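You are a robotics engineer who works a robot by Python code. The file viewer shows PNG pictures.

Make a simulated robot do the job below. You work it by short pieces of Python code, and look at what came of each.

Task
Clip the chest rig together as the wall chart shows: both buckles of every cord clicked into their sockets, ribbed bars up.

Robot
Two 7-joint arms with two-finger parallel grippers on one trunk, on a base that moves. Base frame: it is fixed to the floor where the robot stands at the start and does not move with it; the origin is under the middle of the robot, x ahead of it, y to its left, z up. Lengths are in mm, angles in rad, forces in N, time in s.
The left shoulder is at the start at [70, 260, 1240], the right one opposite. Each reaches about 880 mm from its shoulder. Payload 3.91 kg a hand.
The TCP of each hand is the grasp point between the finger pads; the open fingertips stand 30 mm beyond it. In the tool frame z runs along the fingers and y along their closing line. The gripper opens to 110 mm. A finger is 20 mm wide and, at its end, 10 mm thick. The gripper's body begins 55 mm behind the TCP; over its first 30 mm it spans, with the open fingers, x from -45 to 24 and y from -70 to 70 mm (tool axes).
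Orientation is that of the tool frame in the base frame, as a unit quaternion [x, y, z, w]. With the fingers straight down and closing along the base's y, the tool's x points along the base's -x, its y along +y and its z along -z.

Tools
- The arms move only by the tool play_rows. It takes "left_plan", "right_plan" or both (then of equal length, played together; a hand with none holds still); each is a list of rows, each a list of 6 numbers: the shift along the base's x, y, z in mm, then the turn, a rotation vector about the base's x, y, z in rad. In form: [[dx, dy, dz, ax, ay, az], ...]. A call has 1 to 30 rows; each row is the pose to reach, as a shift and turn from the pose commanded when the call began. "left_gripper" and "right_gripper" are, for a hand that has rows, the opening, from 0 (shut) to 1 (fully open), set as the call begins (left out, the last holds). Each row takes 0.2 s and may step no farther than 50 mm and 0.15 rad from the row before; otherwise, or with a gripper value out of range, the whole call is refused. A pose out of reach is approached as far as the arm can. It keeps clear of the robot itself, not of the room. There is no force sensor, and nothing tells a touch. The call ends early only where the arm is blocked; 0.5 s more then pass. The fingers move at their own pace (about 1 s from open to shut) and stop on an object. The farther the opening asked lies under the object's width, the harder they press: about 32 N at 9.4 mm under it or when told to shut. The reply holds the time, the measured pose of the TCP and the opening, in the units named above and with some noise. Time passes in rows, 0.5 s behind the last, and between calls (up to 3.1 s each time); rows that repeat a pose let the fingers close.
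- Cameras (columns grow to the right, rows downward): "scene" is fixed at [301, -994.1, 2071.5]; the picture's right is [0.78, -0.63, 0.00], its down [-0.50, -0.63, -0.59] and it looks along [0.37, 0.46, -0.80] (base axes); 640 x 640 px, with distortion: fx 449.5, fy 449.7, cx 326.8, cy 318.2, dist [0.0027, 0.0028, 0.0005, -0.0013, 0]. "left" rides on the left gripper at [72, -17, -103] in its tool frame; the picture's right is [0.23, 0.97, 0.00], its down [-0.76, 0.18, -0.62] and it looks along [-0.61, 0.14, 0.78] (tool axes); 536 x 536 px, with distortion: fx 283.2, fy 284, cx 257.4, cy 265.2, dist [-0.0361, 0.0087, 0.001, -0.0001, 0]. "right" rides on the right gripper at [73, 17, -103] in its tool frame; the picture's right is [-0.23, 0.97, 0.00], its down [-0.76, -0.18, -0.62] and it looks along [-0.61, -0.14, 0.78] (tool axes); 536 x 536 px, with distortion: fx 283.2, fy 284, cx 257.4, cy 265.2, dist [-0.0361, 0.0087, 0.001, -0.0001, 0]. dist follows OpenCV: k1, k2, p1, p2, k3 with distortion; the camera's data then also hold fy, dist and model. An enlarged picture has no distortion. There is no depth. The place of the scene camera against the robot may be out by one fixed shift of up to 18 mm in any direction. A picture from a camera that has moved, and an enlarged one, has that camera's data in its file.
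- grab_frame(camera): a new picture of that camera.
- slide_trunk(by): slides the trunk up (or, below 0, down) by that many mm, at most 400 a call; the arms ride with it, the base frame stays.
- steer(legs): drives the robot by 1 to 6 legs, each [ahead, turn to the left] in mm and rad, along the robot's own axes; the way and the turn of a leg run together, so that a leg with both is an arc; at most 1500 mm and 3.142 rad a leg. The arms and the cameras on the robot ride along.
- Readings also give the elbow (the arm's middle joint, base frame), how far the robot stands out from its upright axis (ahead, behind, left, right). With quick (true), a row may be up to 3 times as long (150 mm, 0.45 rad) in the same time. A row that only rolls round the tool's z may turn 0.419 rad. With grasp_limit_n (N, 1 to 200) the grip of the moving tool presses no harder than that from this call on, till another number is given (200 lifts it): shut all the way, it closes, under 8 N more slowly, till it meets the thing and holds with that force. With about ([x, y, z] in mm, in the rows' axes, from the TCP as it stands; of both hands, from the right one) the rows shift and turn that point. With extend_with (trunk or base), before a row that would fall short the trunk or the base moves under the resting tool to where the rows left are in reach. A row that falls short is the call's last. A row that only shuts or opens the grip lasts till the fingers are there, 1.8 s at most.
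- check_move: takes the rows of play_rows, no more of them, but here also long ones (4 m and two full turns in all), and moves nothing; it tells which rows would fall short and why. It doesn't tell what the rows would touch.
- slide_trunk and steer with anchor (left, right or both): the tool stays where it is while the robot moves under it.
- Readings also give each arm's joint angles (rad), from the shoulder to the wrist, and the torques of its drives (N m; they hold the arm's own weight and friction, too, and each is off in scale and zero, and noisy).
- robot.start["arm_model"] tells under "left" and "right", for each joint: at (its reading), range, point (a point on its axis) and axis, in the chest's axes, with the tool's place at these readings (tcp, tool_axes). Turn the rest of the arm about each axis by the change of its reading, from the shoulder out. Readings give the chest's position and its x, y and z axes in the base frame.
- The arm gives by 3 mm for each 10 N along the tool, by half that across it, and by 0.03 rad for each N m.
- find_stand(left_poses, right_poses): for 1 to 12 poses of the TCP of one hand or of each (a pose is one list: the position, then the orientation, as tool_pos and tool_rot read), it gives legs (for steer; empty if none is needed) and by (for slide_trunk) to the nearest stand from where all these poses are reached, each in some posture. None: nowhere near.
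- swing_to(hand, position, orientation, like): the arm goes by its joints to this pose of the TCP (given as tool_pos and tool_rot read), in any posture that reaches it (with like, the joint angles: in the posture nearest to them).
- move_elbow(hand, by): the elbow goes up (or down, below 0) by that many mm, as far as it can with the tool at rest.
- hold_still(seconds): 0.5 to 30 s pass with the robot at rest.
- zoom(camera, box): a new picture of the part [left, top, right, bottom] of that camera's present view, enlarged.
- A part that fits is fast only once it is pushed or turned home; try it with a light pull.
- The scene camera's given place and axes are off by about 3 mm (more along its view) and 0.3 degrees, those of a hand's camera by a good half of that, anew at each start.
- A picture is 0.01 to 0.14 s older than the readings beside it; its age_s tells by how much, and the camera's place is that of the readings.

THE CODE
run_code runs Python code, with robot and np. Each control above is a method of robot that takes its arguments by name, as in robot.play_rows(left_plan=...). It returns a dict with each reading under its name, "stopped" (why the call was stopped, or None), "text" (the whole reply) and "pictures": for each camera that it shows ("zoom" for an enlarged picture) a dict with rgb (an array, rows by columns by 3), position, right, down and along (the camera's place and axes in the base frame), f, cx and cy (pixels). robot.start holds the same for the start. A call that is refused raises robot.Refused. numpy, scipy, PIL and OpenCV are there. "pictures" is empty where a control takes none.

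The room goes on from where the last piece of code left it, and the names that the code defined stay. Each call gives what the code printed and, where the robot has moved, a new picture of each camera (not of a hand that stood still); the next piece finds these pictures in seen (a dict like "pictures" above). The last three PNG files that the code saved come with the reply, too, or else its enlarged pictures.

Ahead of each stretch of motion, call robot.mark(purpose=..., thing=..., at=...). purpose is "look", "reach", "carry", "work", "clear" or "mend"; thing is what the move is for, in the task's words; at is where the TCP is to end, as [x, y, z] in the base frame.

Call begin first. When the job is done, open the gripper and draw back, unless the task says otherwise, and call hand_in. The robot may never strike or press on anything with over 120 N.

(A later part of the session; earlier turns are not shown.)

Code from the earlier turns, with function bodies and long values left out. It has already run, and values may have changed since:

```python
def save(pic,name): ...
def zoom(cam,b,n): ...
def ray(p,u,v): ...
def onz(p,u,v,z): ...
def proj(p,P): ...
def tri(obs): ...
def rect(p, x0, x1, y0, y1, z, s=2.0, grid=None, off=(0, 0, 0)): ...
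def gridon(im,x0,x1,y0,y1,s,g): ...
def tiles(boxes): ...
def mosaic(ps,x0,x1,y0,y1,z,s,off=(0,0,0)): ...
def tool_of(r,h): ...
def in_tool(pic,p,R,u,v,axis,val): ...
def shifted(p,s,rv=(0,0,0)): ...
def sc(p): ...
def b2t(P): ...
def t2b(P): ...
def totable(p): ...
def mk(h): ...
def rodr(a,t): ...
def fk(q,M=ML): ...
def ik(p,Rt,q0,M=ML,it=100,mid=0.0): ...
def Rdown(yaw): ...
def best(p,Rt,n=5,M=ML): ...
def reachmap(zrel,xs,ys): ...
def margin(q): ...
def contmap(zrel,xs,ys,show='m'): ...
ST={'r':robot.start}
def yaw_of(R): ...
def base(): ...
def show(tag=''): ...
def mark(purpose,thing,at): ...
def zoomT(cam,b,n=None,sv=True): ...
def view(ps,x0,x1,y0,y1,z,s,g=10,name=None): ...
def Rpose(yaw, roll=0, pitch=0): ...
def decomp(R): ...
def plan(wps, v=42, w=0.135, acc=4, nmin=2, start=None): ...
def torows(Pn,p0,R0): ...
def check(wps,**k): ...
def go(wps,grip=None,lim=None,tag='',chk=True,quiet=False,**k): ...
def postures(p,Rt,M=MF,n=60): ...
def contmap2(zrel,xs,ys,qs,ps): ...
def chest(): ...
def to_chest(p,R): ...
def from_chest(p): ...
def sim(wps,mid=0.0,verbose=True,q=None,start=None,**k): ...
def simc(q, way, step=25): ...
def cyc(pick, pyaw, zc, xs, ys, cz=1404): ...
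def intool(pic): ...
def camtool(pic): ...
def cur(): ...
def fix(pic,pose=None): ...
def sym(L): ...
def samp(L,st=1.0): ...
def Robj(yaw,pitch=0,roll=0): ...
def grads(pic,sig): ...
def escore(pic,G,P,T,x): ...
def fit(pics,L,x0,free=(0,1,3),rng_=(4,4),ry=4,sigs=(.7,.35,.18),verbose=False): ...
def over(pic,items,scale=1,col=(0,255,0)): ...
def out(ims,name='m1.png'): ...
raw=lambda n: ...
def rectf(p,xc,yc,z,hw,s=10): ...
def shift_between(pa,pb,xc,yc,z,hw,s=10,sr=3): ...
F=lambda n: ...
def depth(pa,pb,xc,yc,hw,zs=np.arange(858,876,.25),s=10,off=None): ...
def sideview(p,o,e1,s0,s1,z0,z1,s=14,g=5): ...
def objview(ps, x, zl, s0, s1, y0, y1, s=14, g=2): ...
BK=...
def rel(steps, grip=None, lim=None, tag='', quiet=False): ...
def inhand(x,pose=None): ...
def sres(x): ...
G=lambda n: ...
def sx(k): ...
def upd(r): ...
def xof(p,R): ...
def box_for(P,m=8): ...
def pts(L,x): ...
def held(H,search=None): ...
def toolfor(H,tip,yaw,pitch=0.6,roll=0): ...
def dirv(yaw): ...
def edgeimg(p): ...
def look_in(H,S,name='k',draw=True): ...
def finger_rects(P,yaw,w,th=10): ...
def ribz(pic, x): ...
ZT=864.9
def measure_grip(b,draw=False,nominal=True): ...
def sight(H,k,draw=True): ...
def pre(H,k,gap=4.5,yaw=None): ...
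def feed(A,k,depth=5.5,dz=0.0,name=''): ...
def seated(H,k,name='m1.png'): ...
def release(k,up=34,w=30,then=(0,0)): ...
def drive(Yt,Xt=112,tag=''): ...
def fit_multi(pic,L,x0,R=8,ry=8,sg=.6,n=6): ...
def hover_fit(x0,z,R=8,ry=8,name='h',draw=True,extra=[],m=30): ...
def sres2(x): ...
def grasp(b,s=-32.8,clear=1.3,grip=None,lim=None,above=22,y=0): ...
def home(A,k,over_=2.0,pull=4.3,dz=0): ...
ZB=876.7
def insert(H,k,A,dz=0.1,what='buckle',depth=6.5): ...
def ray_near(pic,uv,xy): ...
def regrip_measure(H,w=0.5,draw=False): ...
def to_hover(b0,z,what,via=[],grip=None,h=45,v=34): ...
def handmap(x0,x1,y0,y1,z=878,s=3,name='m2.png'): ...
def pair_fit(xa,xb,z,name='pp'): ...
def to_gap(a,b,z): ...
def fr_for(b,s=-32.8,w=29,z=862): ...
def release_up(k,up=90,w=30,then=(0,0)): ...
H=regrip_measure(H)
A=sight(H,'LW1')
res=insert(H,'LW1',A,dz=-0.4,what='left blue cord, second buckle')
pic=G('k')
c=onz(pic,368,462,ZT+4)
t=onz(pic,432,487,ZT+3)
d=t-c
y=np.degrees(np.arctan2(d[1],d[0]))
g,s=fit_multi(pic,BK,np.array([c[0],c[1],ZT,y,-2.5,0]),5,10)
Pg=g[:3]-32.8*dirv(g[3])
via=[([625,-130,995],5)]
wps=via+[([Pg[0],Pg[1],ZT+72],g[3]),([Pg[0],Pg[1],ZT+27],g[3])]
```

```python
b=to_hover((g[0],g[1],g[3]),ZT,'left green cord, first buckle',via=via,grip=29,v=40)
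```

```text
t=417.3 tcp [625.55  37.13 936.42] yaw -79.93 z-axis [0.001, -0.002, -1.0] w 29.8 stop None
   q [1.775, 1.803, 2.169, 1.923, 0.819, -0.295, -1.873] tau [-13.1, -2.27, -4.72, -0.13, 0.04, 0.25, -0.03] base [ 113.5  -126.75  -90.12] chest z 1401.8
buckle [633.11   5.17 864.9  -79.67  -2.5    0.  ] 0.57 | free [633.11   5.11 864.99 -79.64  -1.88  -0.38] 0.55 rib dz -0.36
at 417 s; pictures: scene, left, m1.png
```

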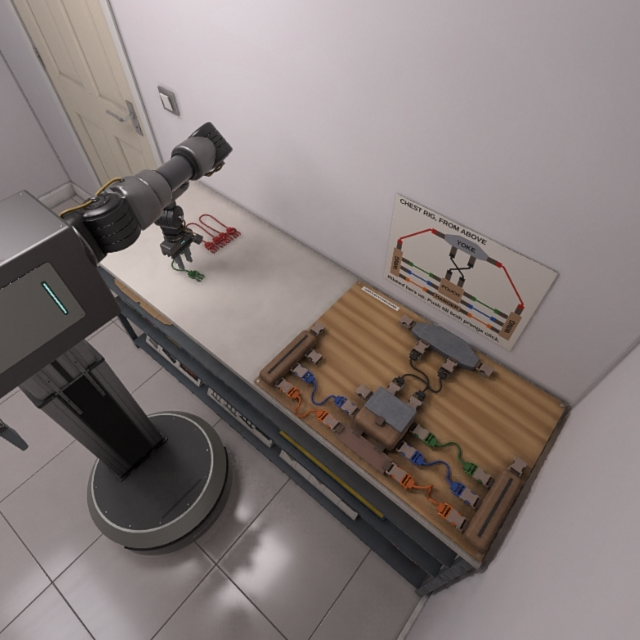

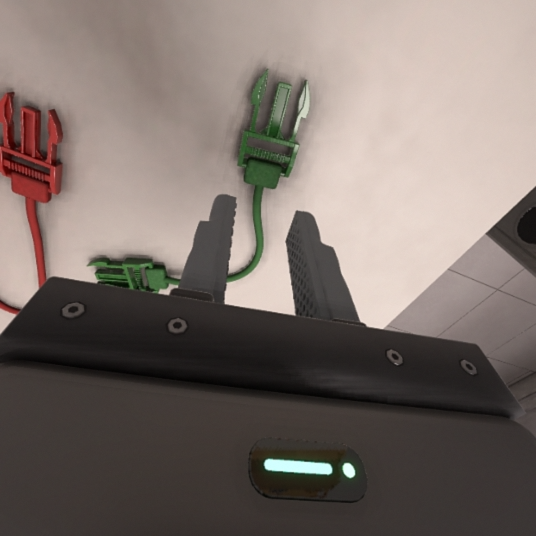

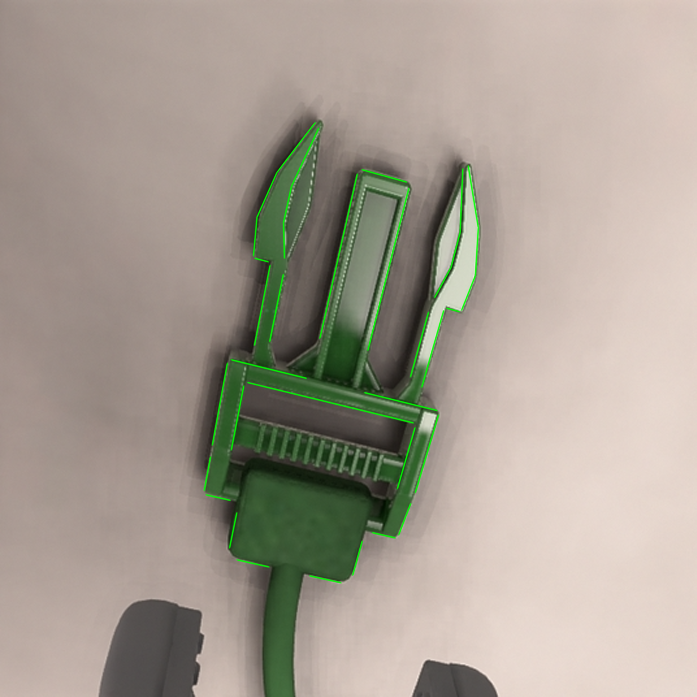

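```python
grasp(b,clear=1.3,s=-33.2)
H=measure_grip(b)
T=pre(H,'PL2');print(T)
mark('carry','left green cord, first buckle to the upper left socket of the pouch',T[0])
p=cur()[0]
lift=[(p+[0,2,14],b[3]),([634,62,985],b[3]-2),([645,62,1080],b[3]-10),([672,-20,1148],-108),([818,-385,1158],-155)]
go(lift,v=30)
zoomT('scene',[265,230,365,330],'hang')
```

```text
gripped t=419.5 tcp [627.17  37.11 892.06] yaw -79.82 z-axis [-0.004, 0.005, -1.0] w 20.8 stop None
   q [1.901, 1.876, 2.187, 1.81, 0.661, -0.284, -1.824] tau [-14.09, -4.12, -4.25, -0.19, -0.05, 0.16, 0.05] base [ 113.5  -126.75  -90.12] chest z 1401.8
grip [33.08  0.05 26.92] pose [632.86   4.68 864.96 -80.4   -2.08  -0.46] free fit [865.15 -80.28  -1.76  -0.93] 0.55
(array([ 632.51, -647.91,  919.39]), np.float64(-89.27640771732283), np.float64(0.2638571069363292), np.float64(2.5736401176793495))
Traceback (most recent call last):
  File "code150", line 7, in <module>
    go(lift,v=30)
    ~~^^^^^^^^^^^
  File "code18", line 41, in go
    if 'every row is in reach' not in t: raise Exception('%d rows: %s'%(n,t))
                                         ^^^^^^^^^^^^^^^^^^^^^^^^^^^^^^^^^^^^
Exception: 27 rows: left hand would fall short: row 10, 11, 12, 13, 14, 15, 16, 17, 18, 19, 20, 21, 22, 23, 24, 25, 26, 27 (row 10: joint 5 at its end (1 is at the shoulder); short by 18.0 mm and 0.052 rad; another posture of the arm reaches the last pose; with extend_with the robot looks for a place from which the rows are in reach)
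at 420 s; pictures: scene, left, 722_zoom.png
```

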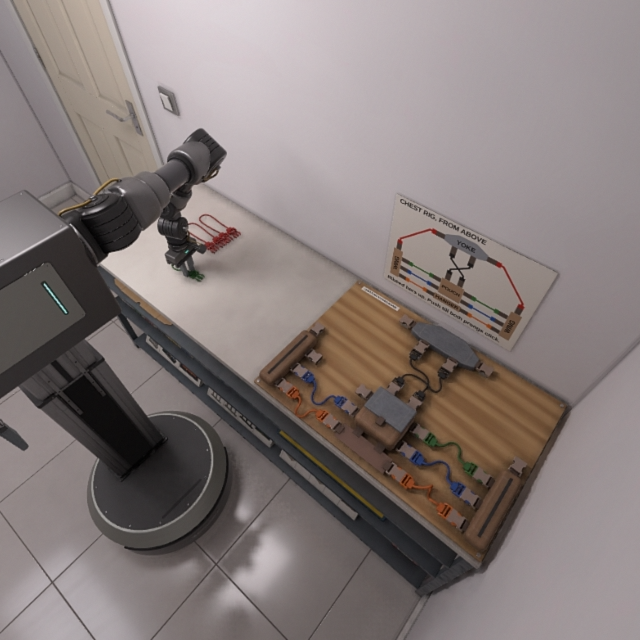

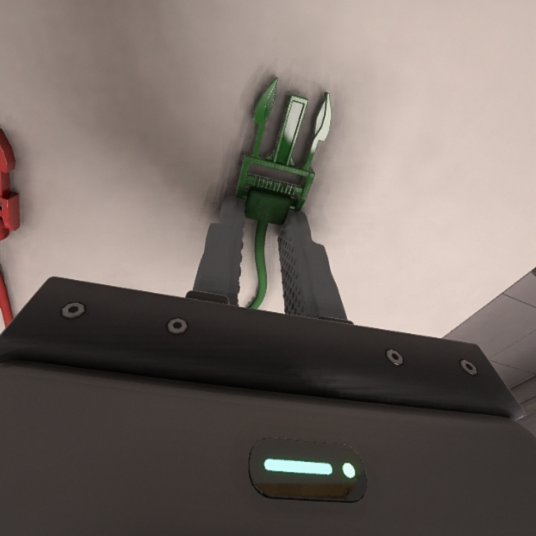

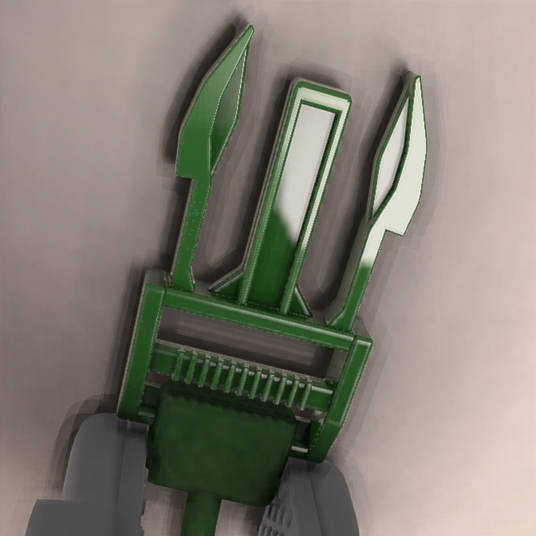

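```python
for lift in ([(p+[0,2,14],b[3]),([640,48,985],b[3]-2),([668,15,1075],b[3]-10),([712,-85,1145],-108),([818,-385,1158],-155)],
             [(p+[0,2,14],b[3]),([645,36,985],b[3]-2),([680,-15,1072],b[3]-10),([725,-125,1145],-110),([818,-385,1158],-155)]):
    n,t=check(lift,v=28);print(n,t)
    if 'every row' in t: break
sim(lift,verbose=3,v=28)
go(lift,v=28)
zoomT('scene',[265,230,365,330],'hang')
```

```text
27 every row is in reach
1 [627.  38. 898. -80.] [ 1.88  1.87  2.18  1.83  0.68 -0.29 -1.83] 0
4 [634.  46. 956. -81.] [ 1.73  1.77  2.13  1.93  0.89 -0.26 -1.88] 0
7 [ 653.   37. 1034.  -85.] [ 1.53  1.61  2.03  2.04  1.19 -0.18 -1.96] 0
10 [ 679.   -5. 1099.  -94.] [ 1.62  1.43  1.68  2.15  1.44 -0.08 -2.06] 0
13 [ 705.  -68. 1141. -105.] [ 1.87  1.21  1.38  2.22  1.44  0.03 -2.13] 0
16 [ 735. -143. 1150. -118.] [ 1.85  0.99  1.44  2.19  1.39  0.06 -2.1 ] 0
19 [ 763. -220. 1155. -130.] [ 1.83  0.81  1.51  2.09  1.37  0.09 -2.03] 0
22 [ 790. -297. 1157. -142.] [ 1.82  0.67  1.57  1.92  1.36  0.13 -1.94] 0
25 [ 812. -367. 1158. -152.] [ 1.81  0.6   1.63  1.73  1.35  0.17 -1.85] 0
27 [ 818. -385. 1158. -155.] [ 1.81  0.59  1.65  1.67  1.34  0.18 -1.83] 0
 t=425.4 tcp [ 816.79 -384.37 1157.61] yaw -154.86 z-axis [0.001, -0.003, -1.0] w 20.7 stop None
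   q [1.976, 0.6, 1.749, 1.714, 1.117, 0.267, -1.904] tau [19.32, -5.15, -5.75, -3.58, -0.07, -0.02, 0.05] base [ 113.5  -126.75  -90.12] chest z 1402.1
at 427 s; pictures: scene, left, hang.png
```

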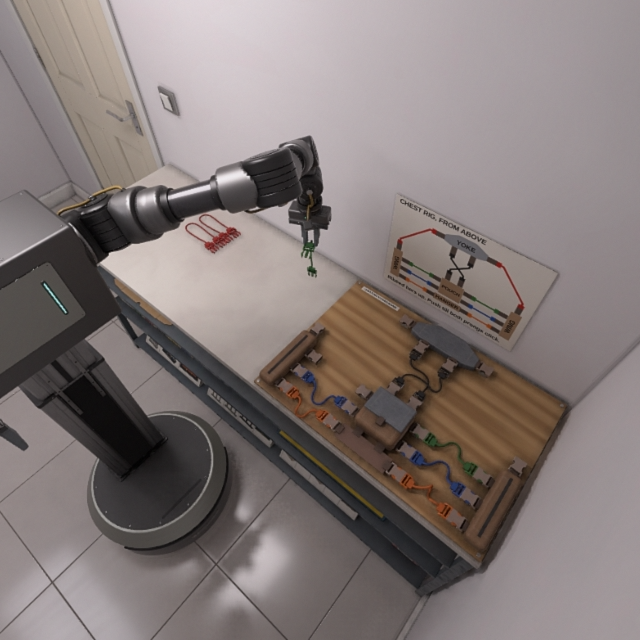

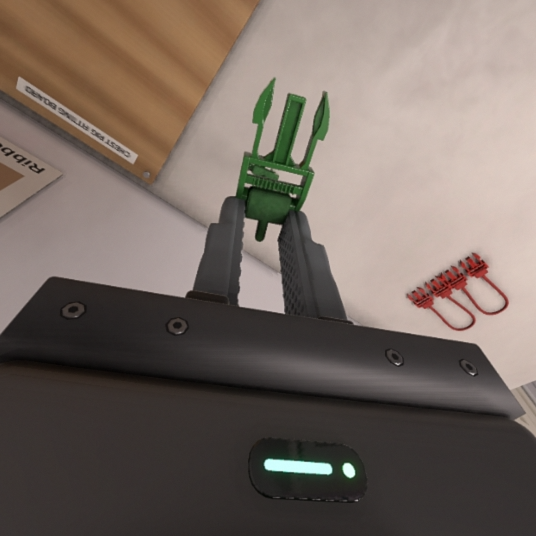

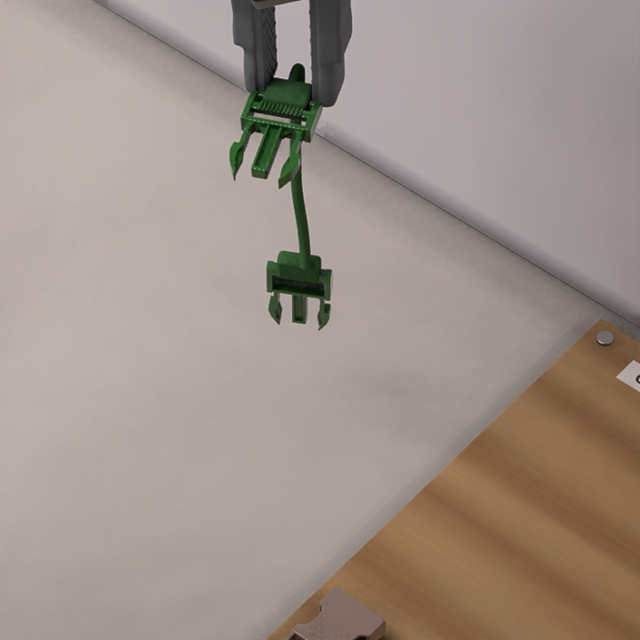

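```python
drive(-385)
zoomT('scene',[330,270,430,370],'hang')
zoomT('left',[220,110,310,200],'hl')
```

```text
[[258.2534066294422, 0.0020519469166366596]]
 t=433.2 tcp [ 817.29 -634.65 1157.52] yaw -154.57 z-axis [0.002, -0.004, -1.0] w 20.7 stop None
   q [1.974, 0.602, 1.751, 1.712, 1.117, 0.265, -1.902] tau [18.71, -5.49, -6.41, -3.17, -0.22, 0.25, 0.04] base [ 110.35 -380.33  -89.95] chest z 1401.4
at 436 s; pictures: scene, right, left, hang.png, hl.png
```

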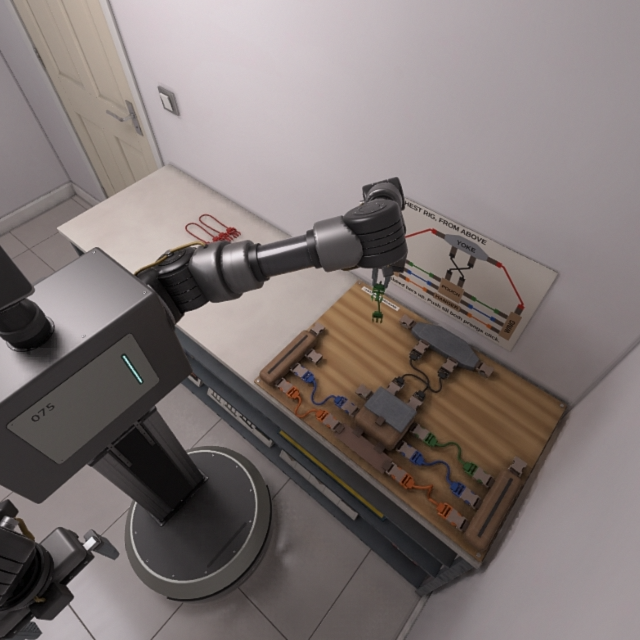

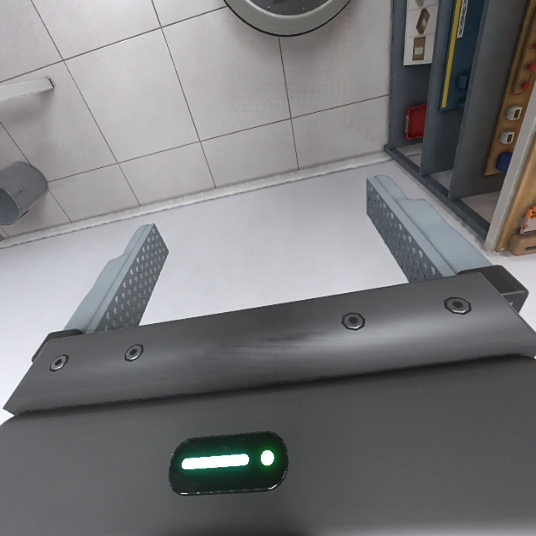

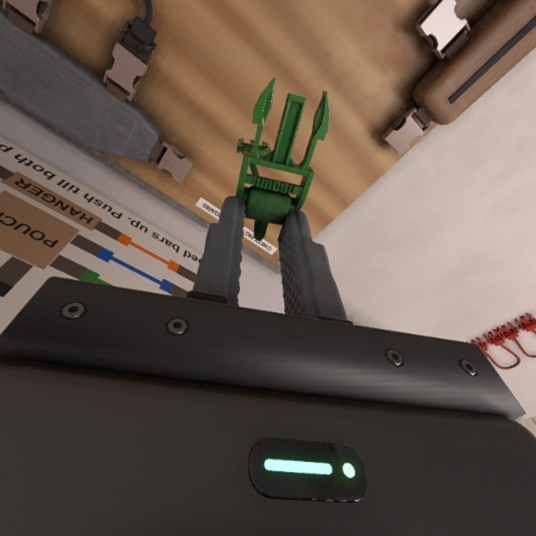

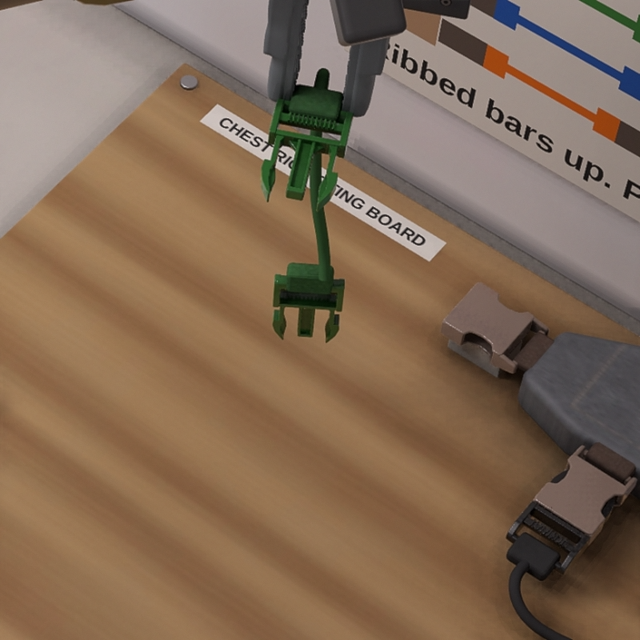

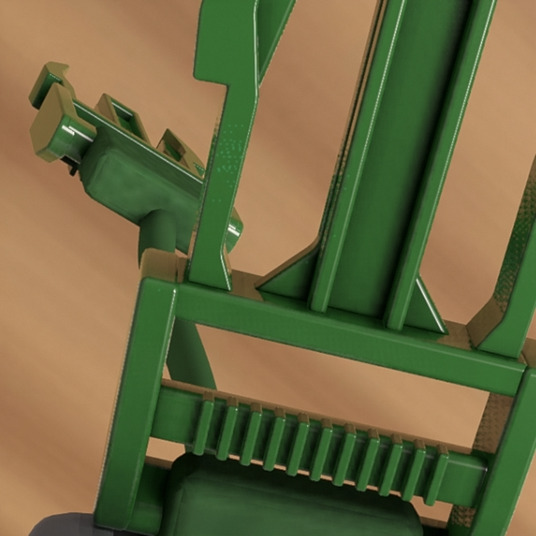

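```python
wps=[([800,-642,1108],-166),([720,-646,1020],-158),([656,-648,955],-116),(T[0]+[2,1,7],T[1]-2,T[2],T[3]),T]
go(wps,v=27)
H=regrip_measure(H)
A=sight(H,'PL2')
```

```text
t=444.2 tcp [ 633.32 -646.76  919.49] yaw -89.27 z-axis [0.005, -0.046, -0.999] w 20.7 stop None
   q [1.347, 0.278, 2.279, 1.946, 1.054, -0.468, -0.611] tau [22.58, 2.38, -4.94, 0.35, -0.16, 0.04, -0.05] base [ 110.37 -380.23  -89.95] chest z 1399.3
grip [32.9   0.33 27.45] was [33.08  0.05 26.92] | free fit z,yaw,pitch,roll [893.43 -90.02   0.29   1.07] expected [894.1  -89.84   0.84   0.02] rib [0.2  0.07] 0.57
tip in socket frame [-5.6  -1.07 -0.53] dyaw -0.08 pitch 0.57 roll 0.54 | slip [ 0.02 -0.02] 0.03 rib dz -0.17 | socket [ 634.69 -716.99  894.4   -89.6 ] z by scale 895.17 scores 0.53 0.34
at 444 s; pictures: scene, left, m1.png
```

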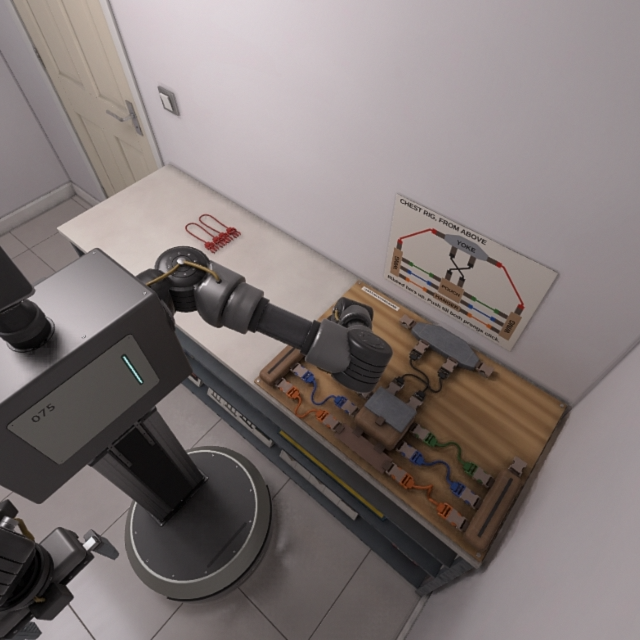

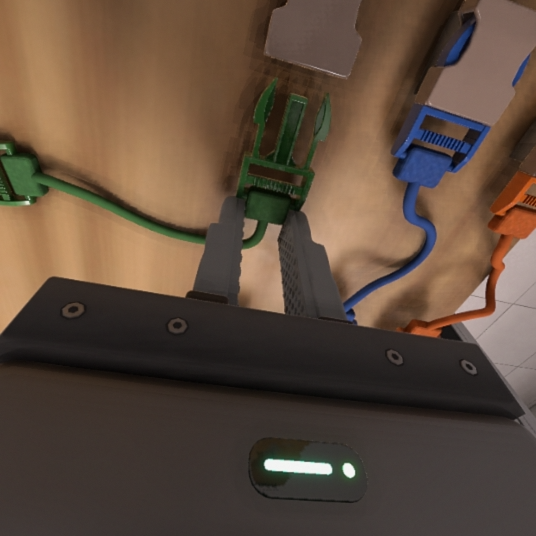

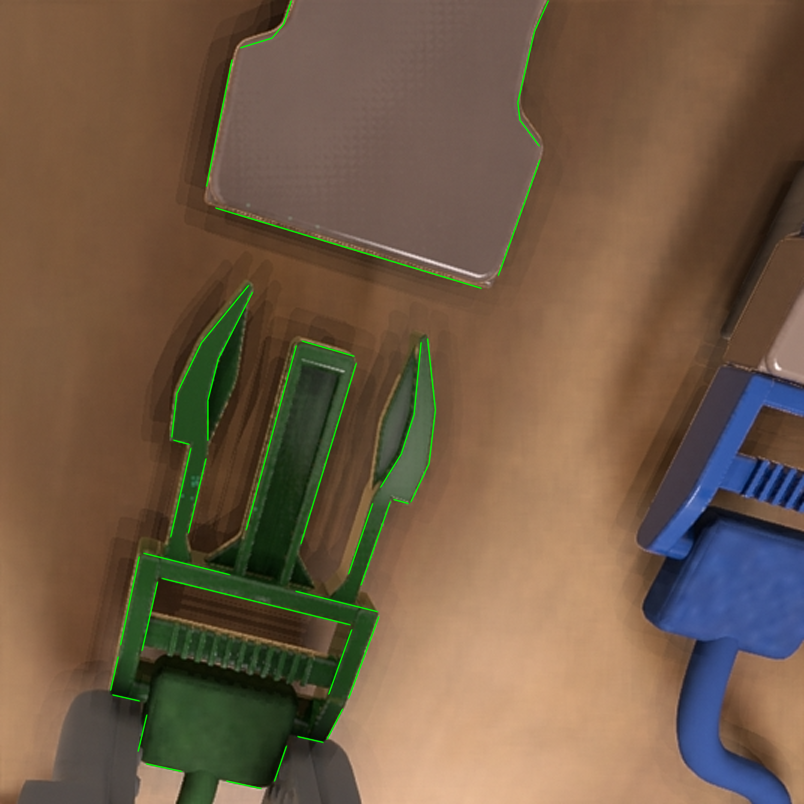

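```python
res=insert(H,'PL2',A,dz=-0.5,what='left green cord, first buckle');print(res is True)
handmap(600,860,-740,-560)
```

```text
t=445.2 tcp [ 633.44 -658.97  918.75] yaw -89.33 z-axis [0.005, -0.044, -0.999] w 20.7 stop None
   q [1.356, 0.26, 2.272, 1.922, 1.038, -0.447, -0.565] tau [25.49, 1.69, -5.31, -0.25, 0.14, -0.08, 0.06] base [ 110.37 -380.23  -89.95] chest z 1399.3
tip in socket frame [ 6.02 -0.55 -1.37] dyaw -0.25 pitch 0.47 roll 0.53 | slip [-0.  0.] -0.08 rib dz -0.00 | socket [ 634.14 -717.53  894.4   -89.76] z by scale 894.99 scores 0.47 0.47
 t=447.4 tcp [ 634.01 -684.13  918.56] yaw -89.41 z-axis [0.004, -0.045, -0.999] w 20.7 stop None
   q [1.375, 0.227, 2.262, 1.876, 1.018, -0.408, -0.489] tau [24.03, 3.49, -6.52, 1.04, -0.72, 0.2, -0.03] base [ 110.35 -380.33  -89.95] chest z 1400.7
seated: tip in socket frame [30.18 -0.5  -1.51] slip [0.07 0.08] socket [ 634.65 -718.46  894.4   -89.71] z by scale 894.27
True
at 447 s; pictures: scene, left, m1.png, m2.png
```

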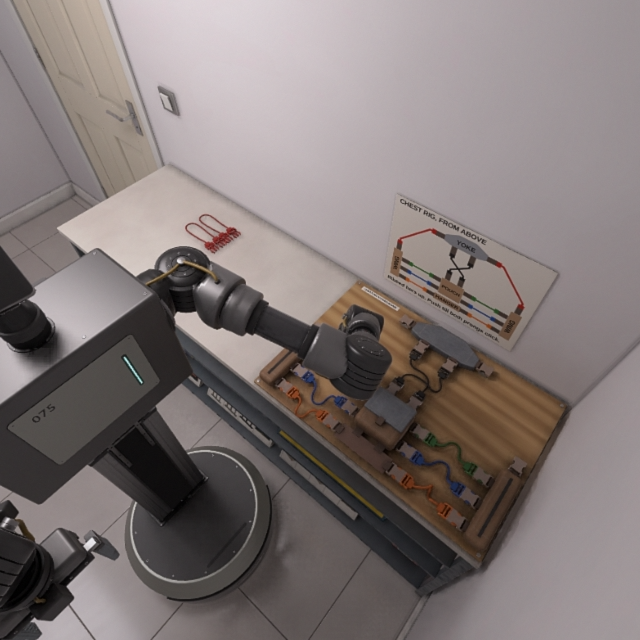

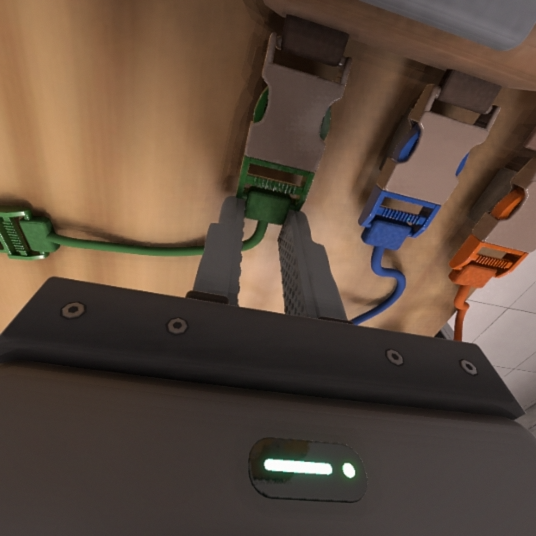

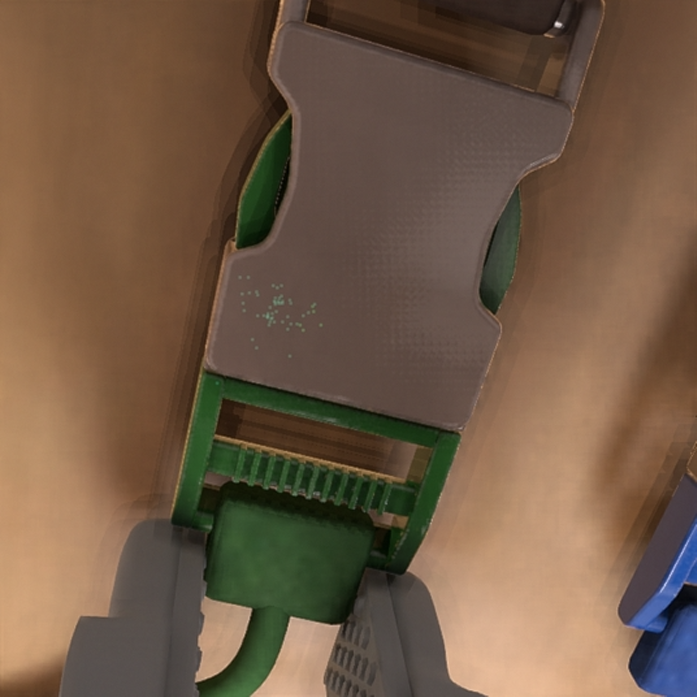

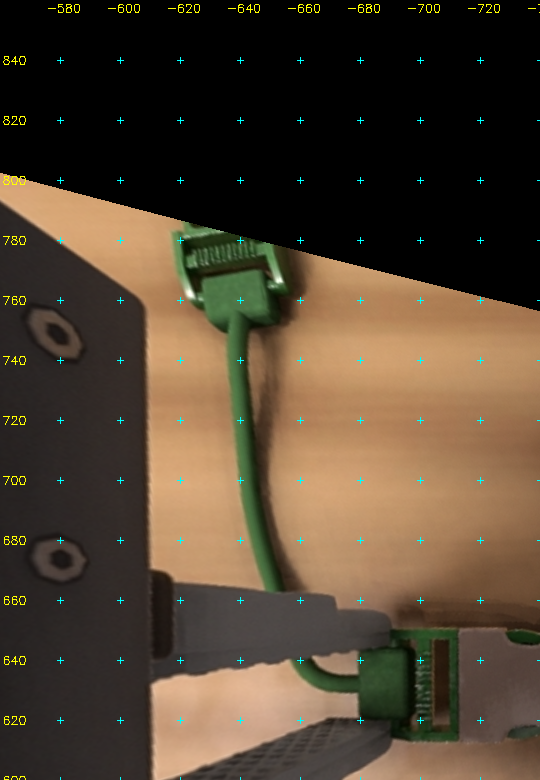

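```python
release('PL2',up=34,w=30,then=(3,3))
b=to_hover((784,-636.5,9),ZB,'left green cord, second buckle',via=[([677,-668,968],-58)],grip=29)
```

```text
t=452.2 tcp [ 753.8  -641.23  948.32] yaw 9.32 z-axis [-0.004, 0.003, -1.0] w 29.9 stop None
   q [1.534, 0.611, 2.299, 1.667, 0.871, -0.087, 1.047] tau [20.09, 1.59, -5.31, -1.59, -0.18, 0.13, -0.08] base [ 110.37 -380.23  -89.95] chest z 1398.8
buckle [ 783.83 -634.1   876.7     9.82   -2.5     0.  ] 0.58 | free [ 783.76 -634.15  876.42    9.85   -2.53    0.43] 0.56 rib dz 0.13
at 452 s; pictures: scene, left, m1.png
```

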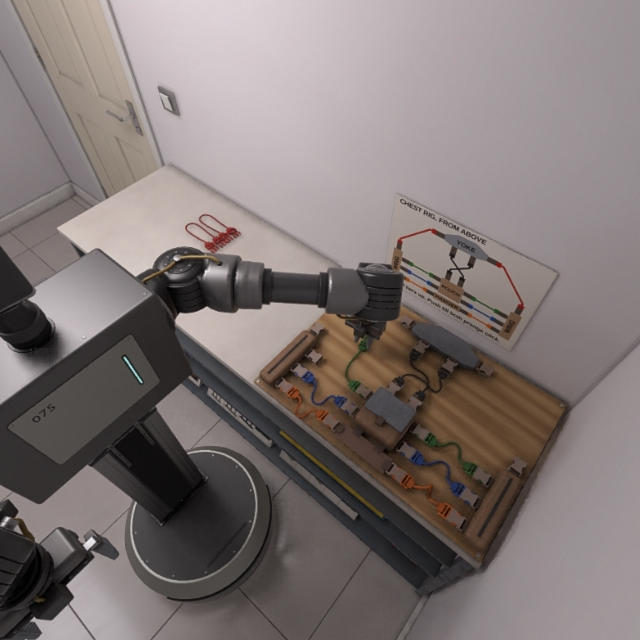

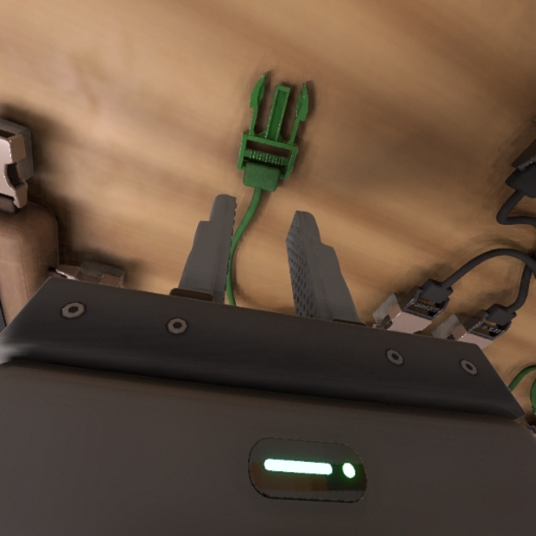

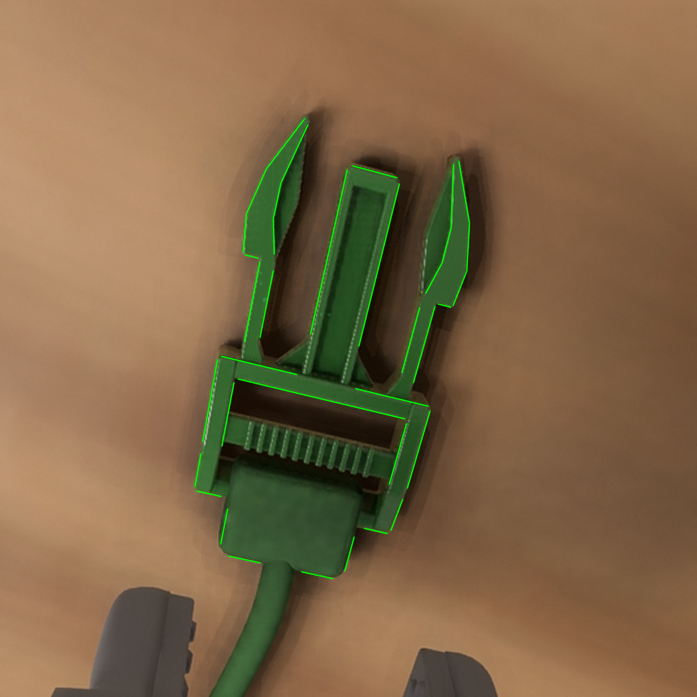

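```python
grasp(b,clear=1.6,s=-33.2)
H=measure_grip(b)
T=pre(H,'LW2');print(T)
mark('carry','left green cord, second buckle to the upper socket of the left wing',T[0])
p=cur()[0]
go([(p+[-4,0,18],b[3]+4),([698,-646,950],55),([642,-643,930],84,T[2],T[3]),T],v=27)
H=regrip_measure(H)
A=sight(H,'LW2')
```

```text
gripped t=454.3 tcp [ 750.04 -639.72  903.66] yaw 9.71 z-axis [0.003, -0.002, -1.0] w 21.0 stop None
   q [1.309, 0.541, 2.288, 1.543, 0.986, -0.211, 1.208] tau [20.9, 4.35, -5.74, -0.6, -0.16, 0.12, 0.02] base [ 110.37 -380.23  -89.95] chest z 1400.6
grip [33.48  0.36 27.3 ] pose [ 783.18 -634.49  876.45    8.95   -2.48    0.3 ] free fit [875.86   8.95  -2.57   0.61] 0.57
(array([ 632.81, -638.16,  919.22]), np.float64(90.92587139423902), np.float64(-0.49810555031339493), np.float64(3.431201334231025))
 t=457.5 tcp [ 633.92 -638.95  921.31] yaw 90.87 z-axis [0.01, 0.062, -0.998] w 21.0 stop None
   q [1.396, 0.279, 2.327, 1.932, 0.902, -0.347, 2.594] tau [22.89, 2.52, -5.03, 0.64, -0.16, 0.16, -0.03] base [ 110.37 -380.23  -89.95] chest z 1402.7
grip [33.56  0.67 27.21] was [33.48  0.36 27.3 ] | free fit z,yaw,pitch,roll [895.97  89.13   1.08   0.2 ] expected [896.16  90.09   0.94  -0.11] rib [0.4  0.13] 0.54
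tip in socket frame [-4.88 -2.07  2.39] dyaw -0.95 pitch 1.01 roll 0.04 | slip [-0.02  0.01] 0.10 rib dz 0.20 | socket [ 632.68 -568.36  894.4    90.32] z by scale 894.97 scores 0.46 0.33
at 458 s; pictures: scene, left, m1.png
```

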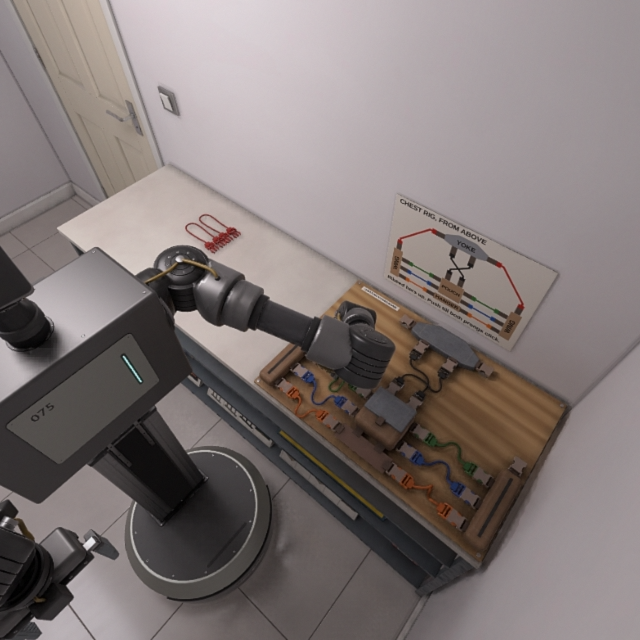

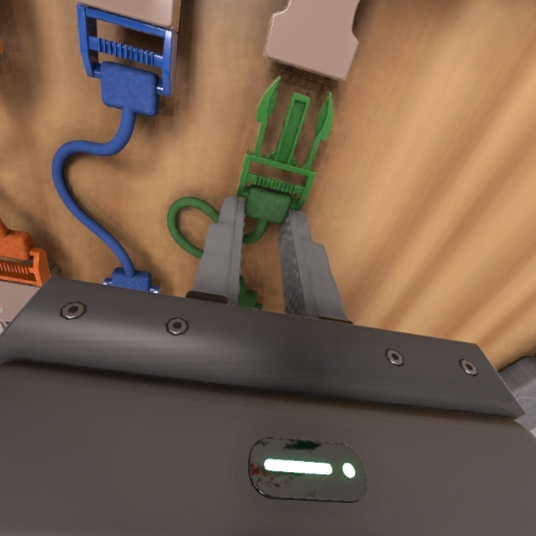

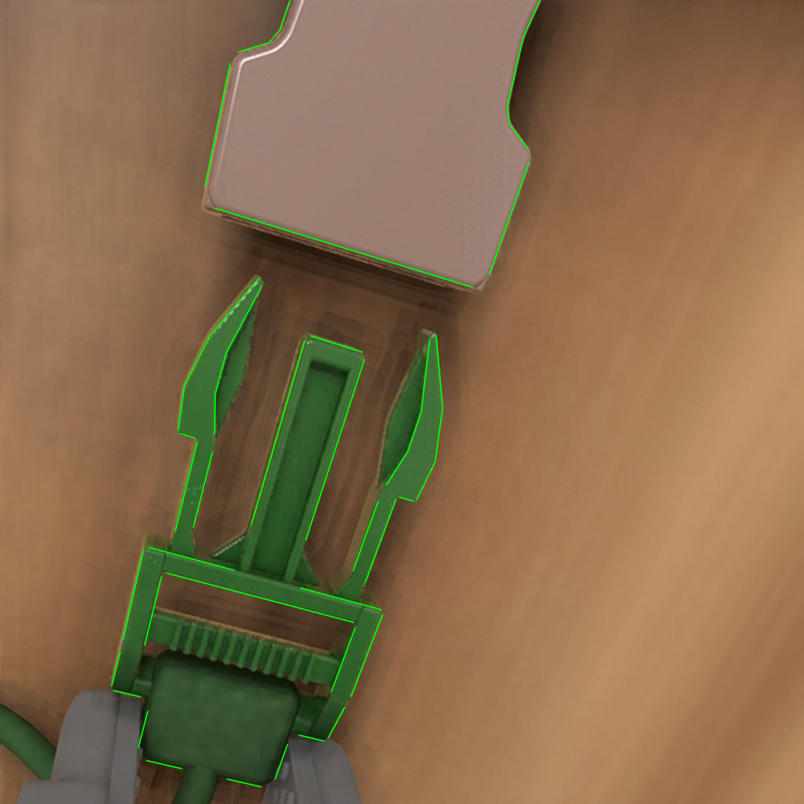

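```python
res=insert(H,'LW2',A,dz=-0.1,what='left green cord, second buckle');print(res is True)
zoomT('scene',[178,200,252,274],'k',False);pic=G('k')
out([gridon(mosaic([pic],720,920,0,270,866,3.5),720,920,0,270,3.5,20)],'m2.png')
```

```text
t=458.6 tcp [ 632.42 -627.65  919.65] yaw 91.81 z-axis [0.009, 0.059, -0.998] w 21.0 stop None
   q [1.382, 0.295, 2.337, 1.948, 0.908, -0.372, 2.58] tau [23.13, 2.42, -5.18, 0.92, -0.19, 0.34, -0.01] base [ 110.37 -380.23  -89.95] chest z 1402.7
tip in socket frame [6.14 0.21 0.46] dyaw -0.13 pitch 0.78 roll 0.04 | slip [-0.01 -0.01] -0.01 rib dz 0.30 | socket [ 632.45 -568.2   894.4    90.62] z by scale 893.90 scores 0.42 0.51
 t=460.6 tcp [ 632.78 -602.02  918.83] yaw 91.74 z-axis [0.008, 0.06, -0.998] w 21.0 stop None
   q [1.356, 0.332, 2.342, 1.986, 0.935, -0.414, 2.501] tau [22.67, 1.74, -4.42, -0.26, 0.18, -0.01, 0.15] base [ 110.39 -380.13  -89.95] chest z 1401.8
seated: tip in socket frame [30.37 -0.45 -0.25] slip [-0.02 -0.39] socket [ 632.21 -567.14  894.4    90.16] z by scale 894.90
True
at 461 s; pictures: scene, left, m1.png, m2.png
```

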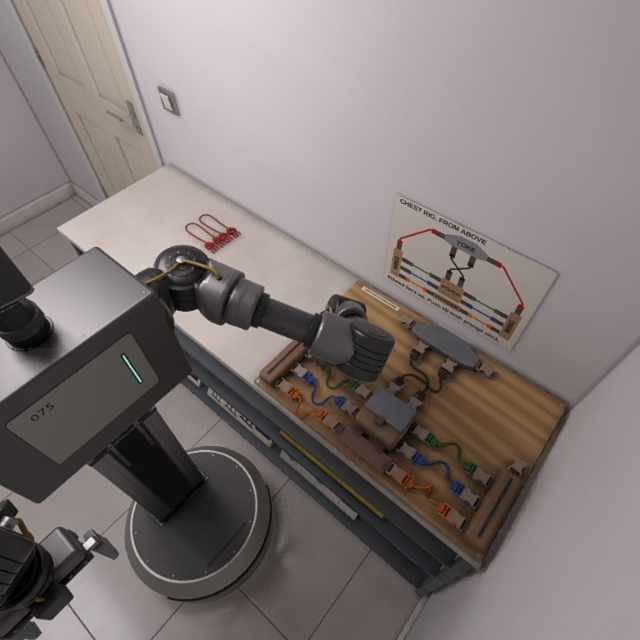

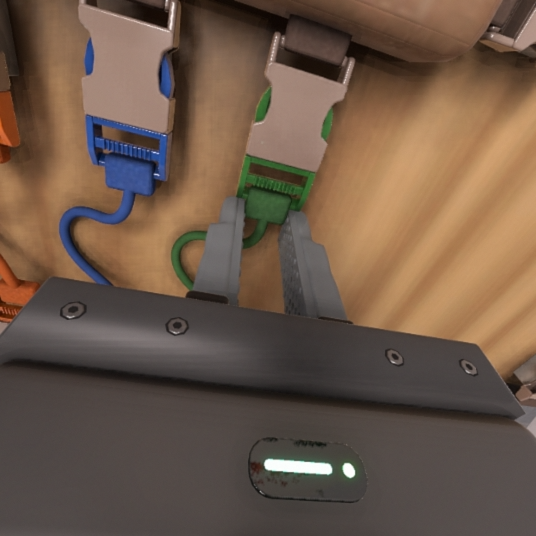

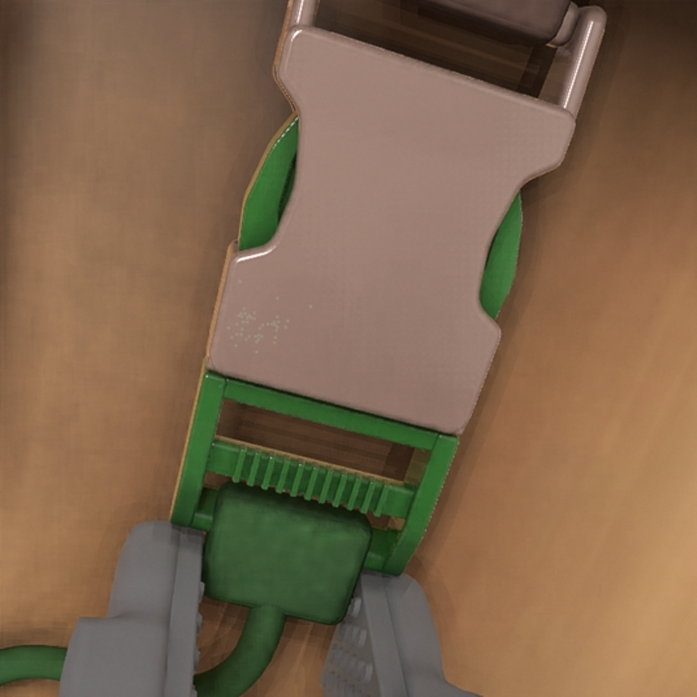

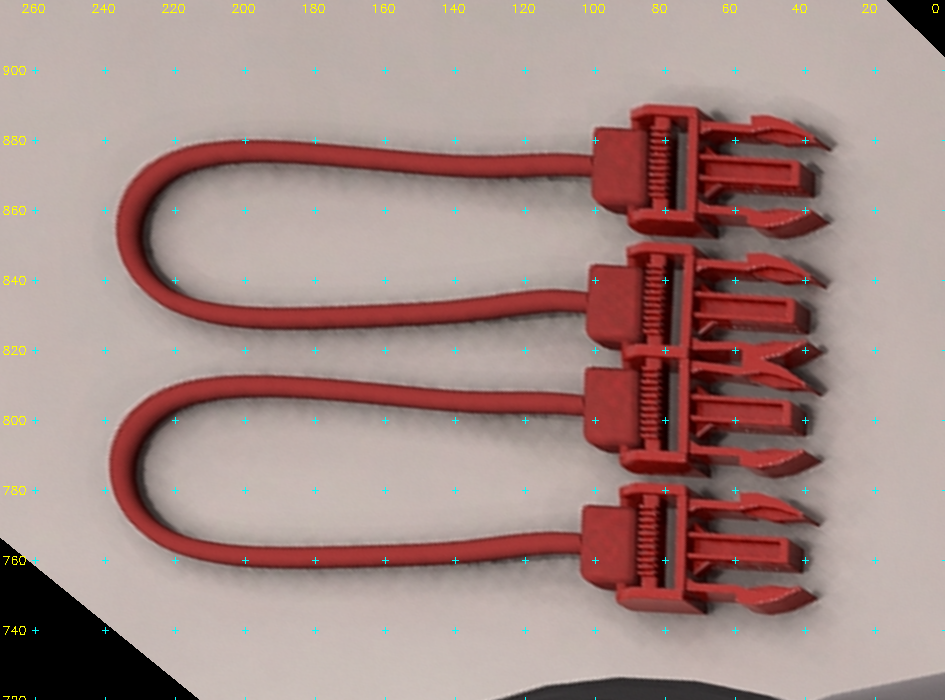

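```python
K=[]
for x0 in [(869,68,-91),(830,69,-91),(801,70,-91),(762,71,-91)]:
    x,s=fit_multi(pic,BK,np.array([x0[0],x0[1],ZT,x0[2],-2.5,0.]),5,6);print(x,'%.2f'%s);K.append(x)
zoomT('scene',[215,180,295,260],'w')
zoomT('scene',[145,150,195,200],'w2')
print(ST['r']['text'])
```

```text
[870.99  67.76 864.9  -91.7   -2.5    0.  ] 0.66
[831.96  69.23 864.9  -92.27  -2.5    0.  ] 0.57
[802.34  70.15 864.9  -91.94  -2.5    0.  ] 0.55
[763.22  71.04 864.9  -91.64  -2.5    0.  ] 0.58
clock: 460.6
left_tool_pos: [738.8, -467.0, 918.9]
left_tool_rot: [0.621, 0.783, 0.022, -0.02]
left_grip_width: 21.0
left_joint angles: [1.356, 0.332, 2.342, 1.986, 0.935, -0.414, 2.501]
left_joint torques: [22.67, 1.74, -4.42, -0.26, 0.18, -0.01, 0.15]
left_elbow: [662.1, -672.9, 1307.0]
right_tool_pos: [75.7, -722.0, 1356.6]
right_tool_rot: [0.634, 0.773, 0.0, 0.0]
right_grip_width: 110.1
right_joint angles: [2.304, 0.553, -1.567, 2.41, -1.323, 0.696, -2.763]
right_joint torques: [14.78, -2.37, 6.47, -3.97, -0.07, 0.02, 0.06]
right_elbow: [-171.5, -751.4, 1630.8]
left joints allow a turn about the tool's z of: [5.585, -0.524]
trunk travel left (down, up): [-912.0, 28.0]
robot x, y, heading: [182.6, -351.2, -1.373]
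stands out: [481.0, 284.0, 597.0, 494.0]
chest position: [185.9, -352.0, 1401.8]
chest axes: [[0.1965, -0.9805, 0.0002], [0.9805, 0.1965, 0.0001], [-0.0001, 0.0002, 1.0]]
at 461 s; pictures: w.png, w2.png
```

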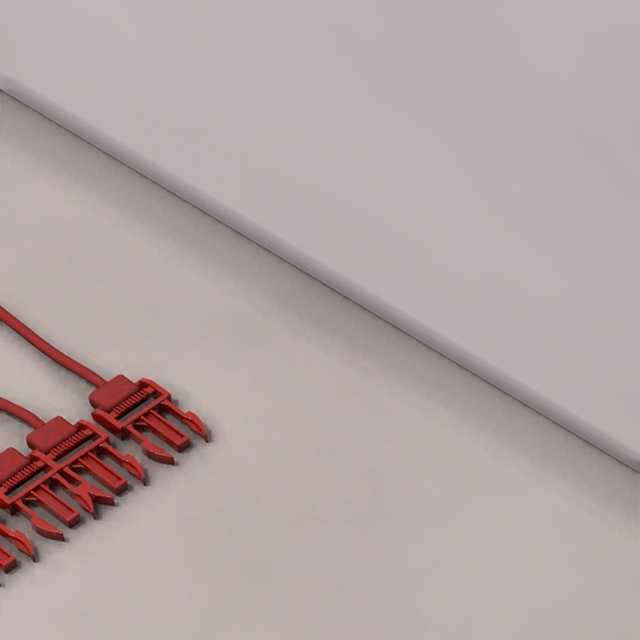

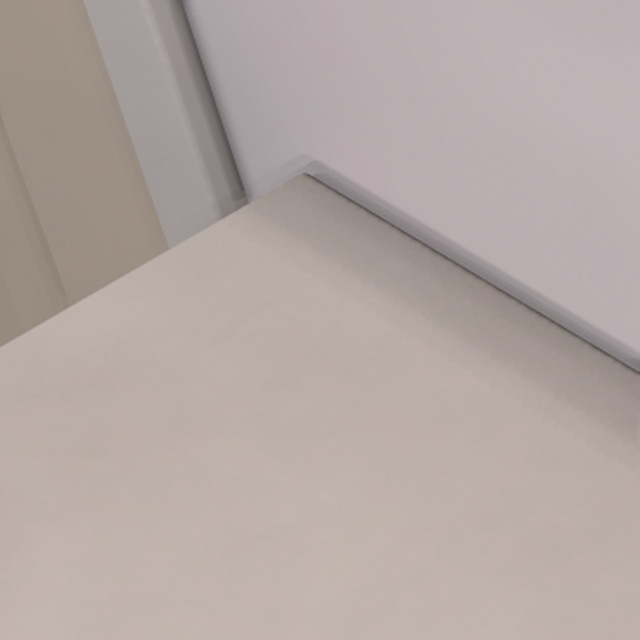

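```python
pw=G('w');print('back edge',[onz(pw,u,v,860.3).round() for u,v in[(5,92),(320,282),(635,470)]])
def hyp(wps,Yb,Xb=112,pre_=[],**k):
    X,Y,h=base();W=[(np.array(w[0],float)+[X-Xb,Y-Yb,0],)+tuple(w[1:]) for w in wps]
    n,t=check(pre_+W,**k);print(n,t[:330]);return pre_+W
p=cur()[0];up=[(p+[0,0,80],90)]
print('red L from base -60')
W=hyp([([790,0,990],-60),([800,103,892],-92),([800,95,1000],-92),([800,40,1120],-95),([800,-60,1215],-100),([800,-150,1255],-110),([800,-260,1150],-110),([803,-420,990],-140),([806,-491,919],-180),([771,-491,919],-180)],-60,pre_=up,v=40)
sim(W,verbose=5,v=40)
print('B to YL from base -300')
W=hyp([([800,-220,950],90),([800,-220,892],90),([860,-330,1040],45),([915,-500,1040],-40),([924,-602,919],-90),([924,-637,919],-90)],-300,pre_=up,v=40)
sim(W,verbose=5,v=40);
```

```text
back edge [array([997., 311., 860.]), array([997.,  78., 860.]), array([ 998., -134.,  860.])]
red L from base -60
57 every row is in reach
1 [ 633. -602.  928.   92.] [ 1.38  0.34  2.33  2.01  0.96 -0.41  2.46] 0
6 [ 652. -578.  999.   72.] [ 1.53  0.48  2.17  2.18  1.1  -0.35  1.8 ] 0
11 [ 699. -513.  997.   33.] [ 1.45  0.69  2.13  2.09  1.2  -0.31  0.98] 0
16 [ 743. -441.  995.   -5.] [ 1.32  0.89  2.14  1.94  1.28 -0.28  0.22] 0
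21 [ 778. -360.  992.  -43.] [ 1.13  1.1   2.25  1.74  1.32 -0.24 -0.49] 0
26 [ 796. -254.  935.  -81.] [ 1.5   1.65  2.54  1.48  0.68  0.07 -1.45] 0
31 [ 798. -233. 1032.  -92.] [ 1.19  1.5   2.31  1.55  1.22 -0.02 -1.53] 0
36 [ 798. -347. 1192.  -98.] [ 2.08  1.11  1.18  1.88  1.44  0.19 -1.61] 0
41 [ 798. -518. 1226. -110.] [ 2.    0.7   1.35  1.92  1.39  0.28 -1.45] 0
46 [ 799. -651. 1079. -117.] [ 1.7   0.57  1.88  1.67  1.18  0.07 -1.15] 0
51 [ 802. -769.  961. -153.] [ 1.4   0.55  2.13  1.11  1.09  0.07 -1.24] 0
56 [ 778. -811.  919. -180.] [ 1.27  0.5   2.13  0.89  1.09  0.04 -1.47] 0
57 [ 769. -811.  919. -180.] [ 1.28  0.47  2.11  0.94  1.09  0.02 -1.49] 0
B to YL from base -300
41 left hand would fall short: row 28, 29, 30 (row 28: joint 3 at its end (1 is at the shoulder); short by 12.0 mm and 0.035 rad; another posture of the arm reaches the last pose; with extend_with the robot looks for a place from which the rows are in reach)
1 [ 633. -602.  928.   92.] [ 1.38  0.34  2.33  2.01  0.95 -0.41  2.46] 0
6 [ 677. -522.  994.   90.] [ 1.48  0.67  2.18  2.15  1.14 -0.35  1.95] 0
11 [ 770. -352.  973.   90.] [ 1.23  1.18  2.34  1.75  1.14 -0.2   1.77] 0
16 [ 818. -333.  951.   77.] [1.57 1.41 2.35 1.53 0.79 0.03 1.53] 0
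21 [ 864. -423. 1040.   39.] [1.57 1.11 1.94 1.51 1.2  0.02 1.21] 0
26 [ 893. -499. 1040.    2.] [1.5  1.01 1.95 1.32 1.25 0.04 0.82] 0
31 [ 912. -572. 1040.  -36.] [1.44 0.94 1.93 1.1  1.31 0.05 0.45] 0
36 [ 920. -627.  972.  -74.] [1.18 0.95 2.12 0.72 1.26 0.02 0.12] 0
41 [ 922. -717.  919.  -90.] [ 1.11  0.93  2.54  0.49  1.1   0.44 -0.09] 88
at 461 s; pictures: scene
```

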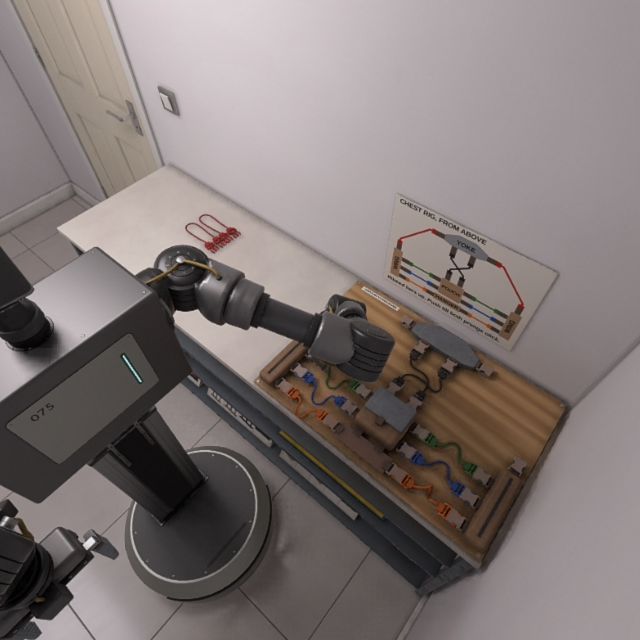

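```python
q=np.array(ST['r']['left_joint angles']);x,R,Pj,A_=fk(q);print(x);print(Pj.round());print(A_.round(2))
```

```text
[ 222.45  519.07 -483.75]
[[  70.  188.    0.]
 [  70.  260.    0.]
 [ 175.  297.  -23.]
 [ 408.  405.  -96.]
 [ 263.  536. -224.]
 [ 234.  517. -294.]
 [ 231.  518. -349.]]
[[ 0.   -1.   -0.  ]
 [ 0.21 -0.    0.98]
 [-0.92 -0.33  0.2 ]
 [-0.07  0.66  0.75]
 [-0.69 -0.57  0.44]
 [-0.62  0.78  0.05]
 [ 0.06 -0.01  1.  ]]
at 461 s; pictures: none, as the robot has not moved
```

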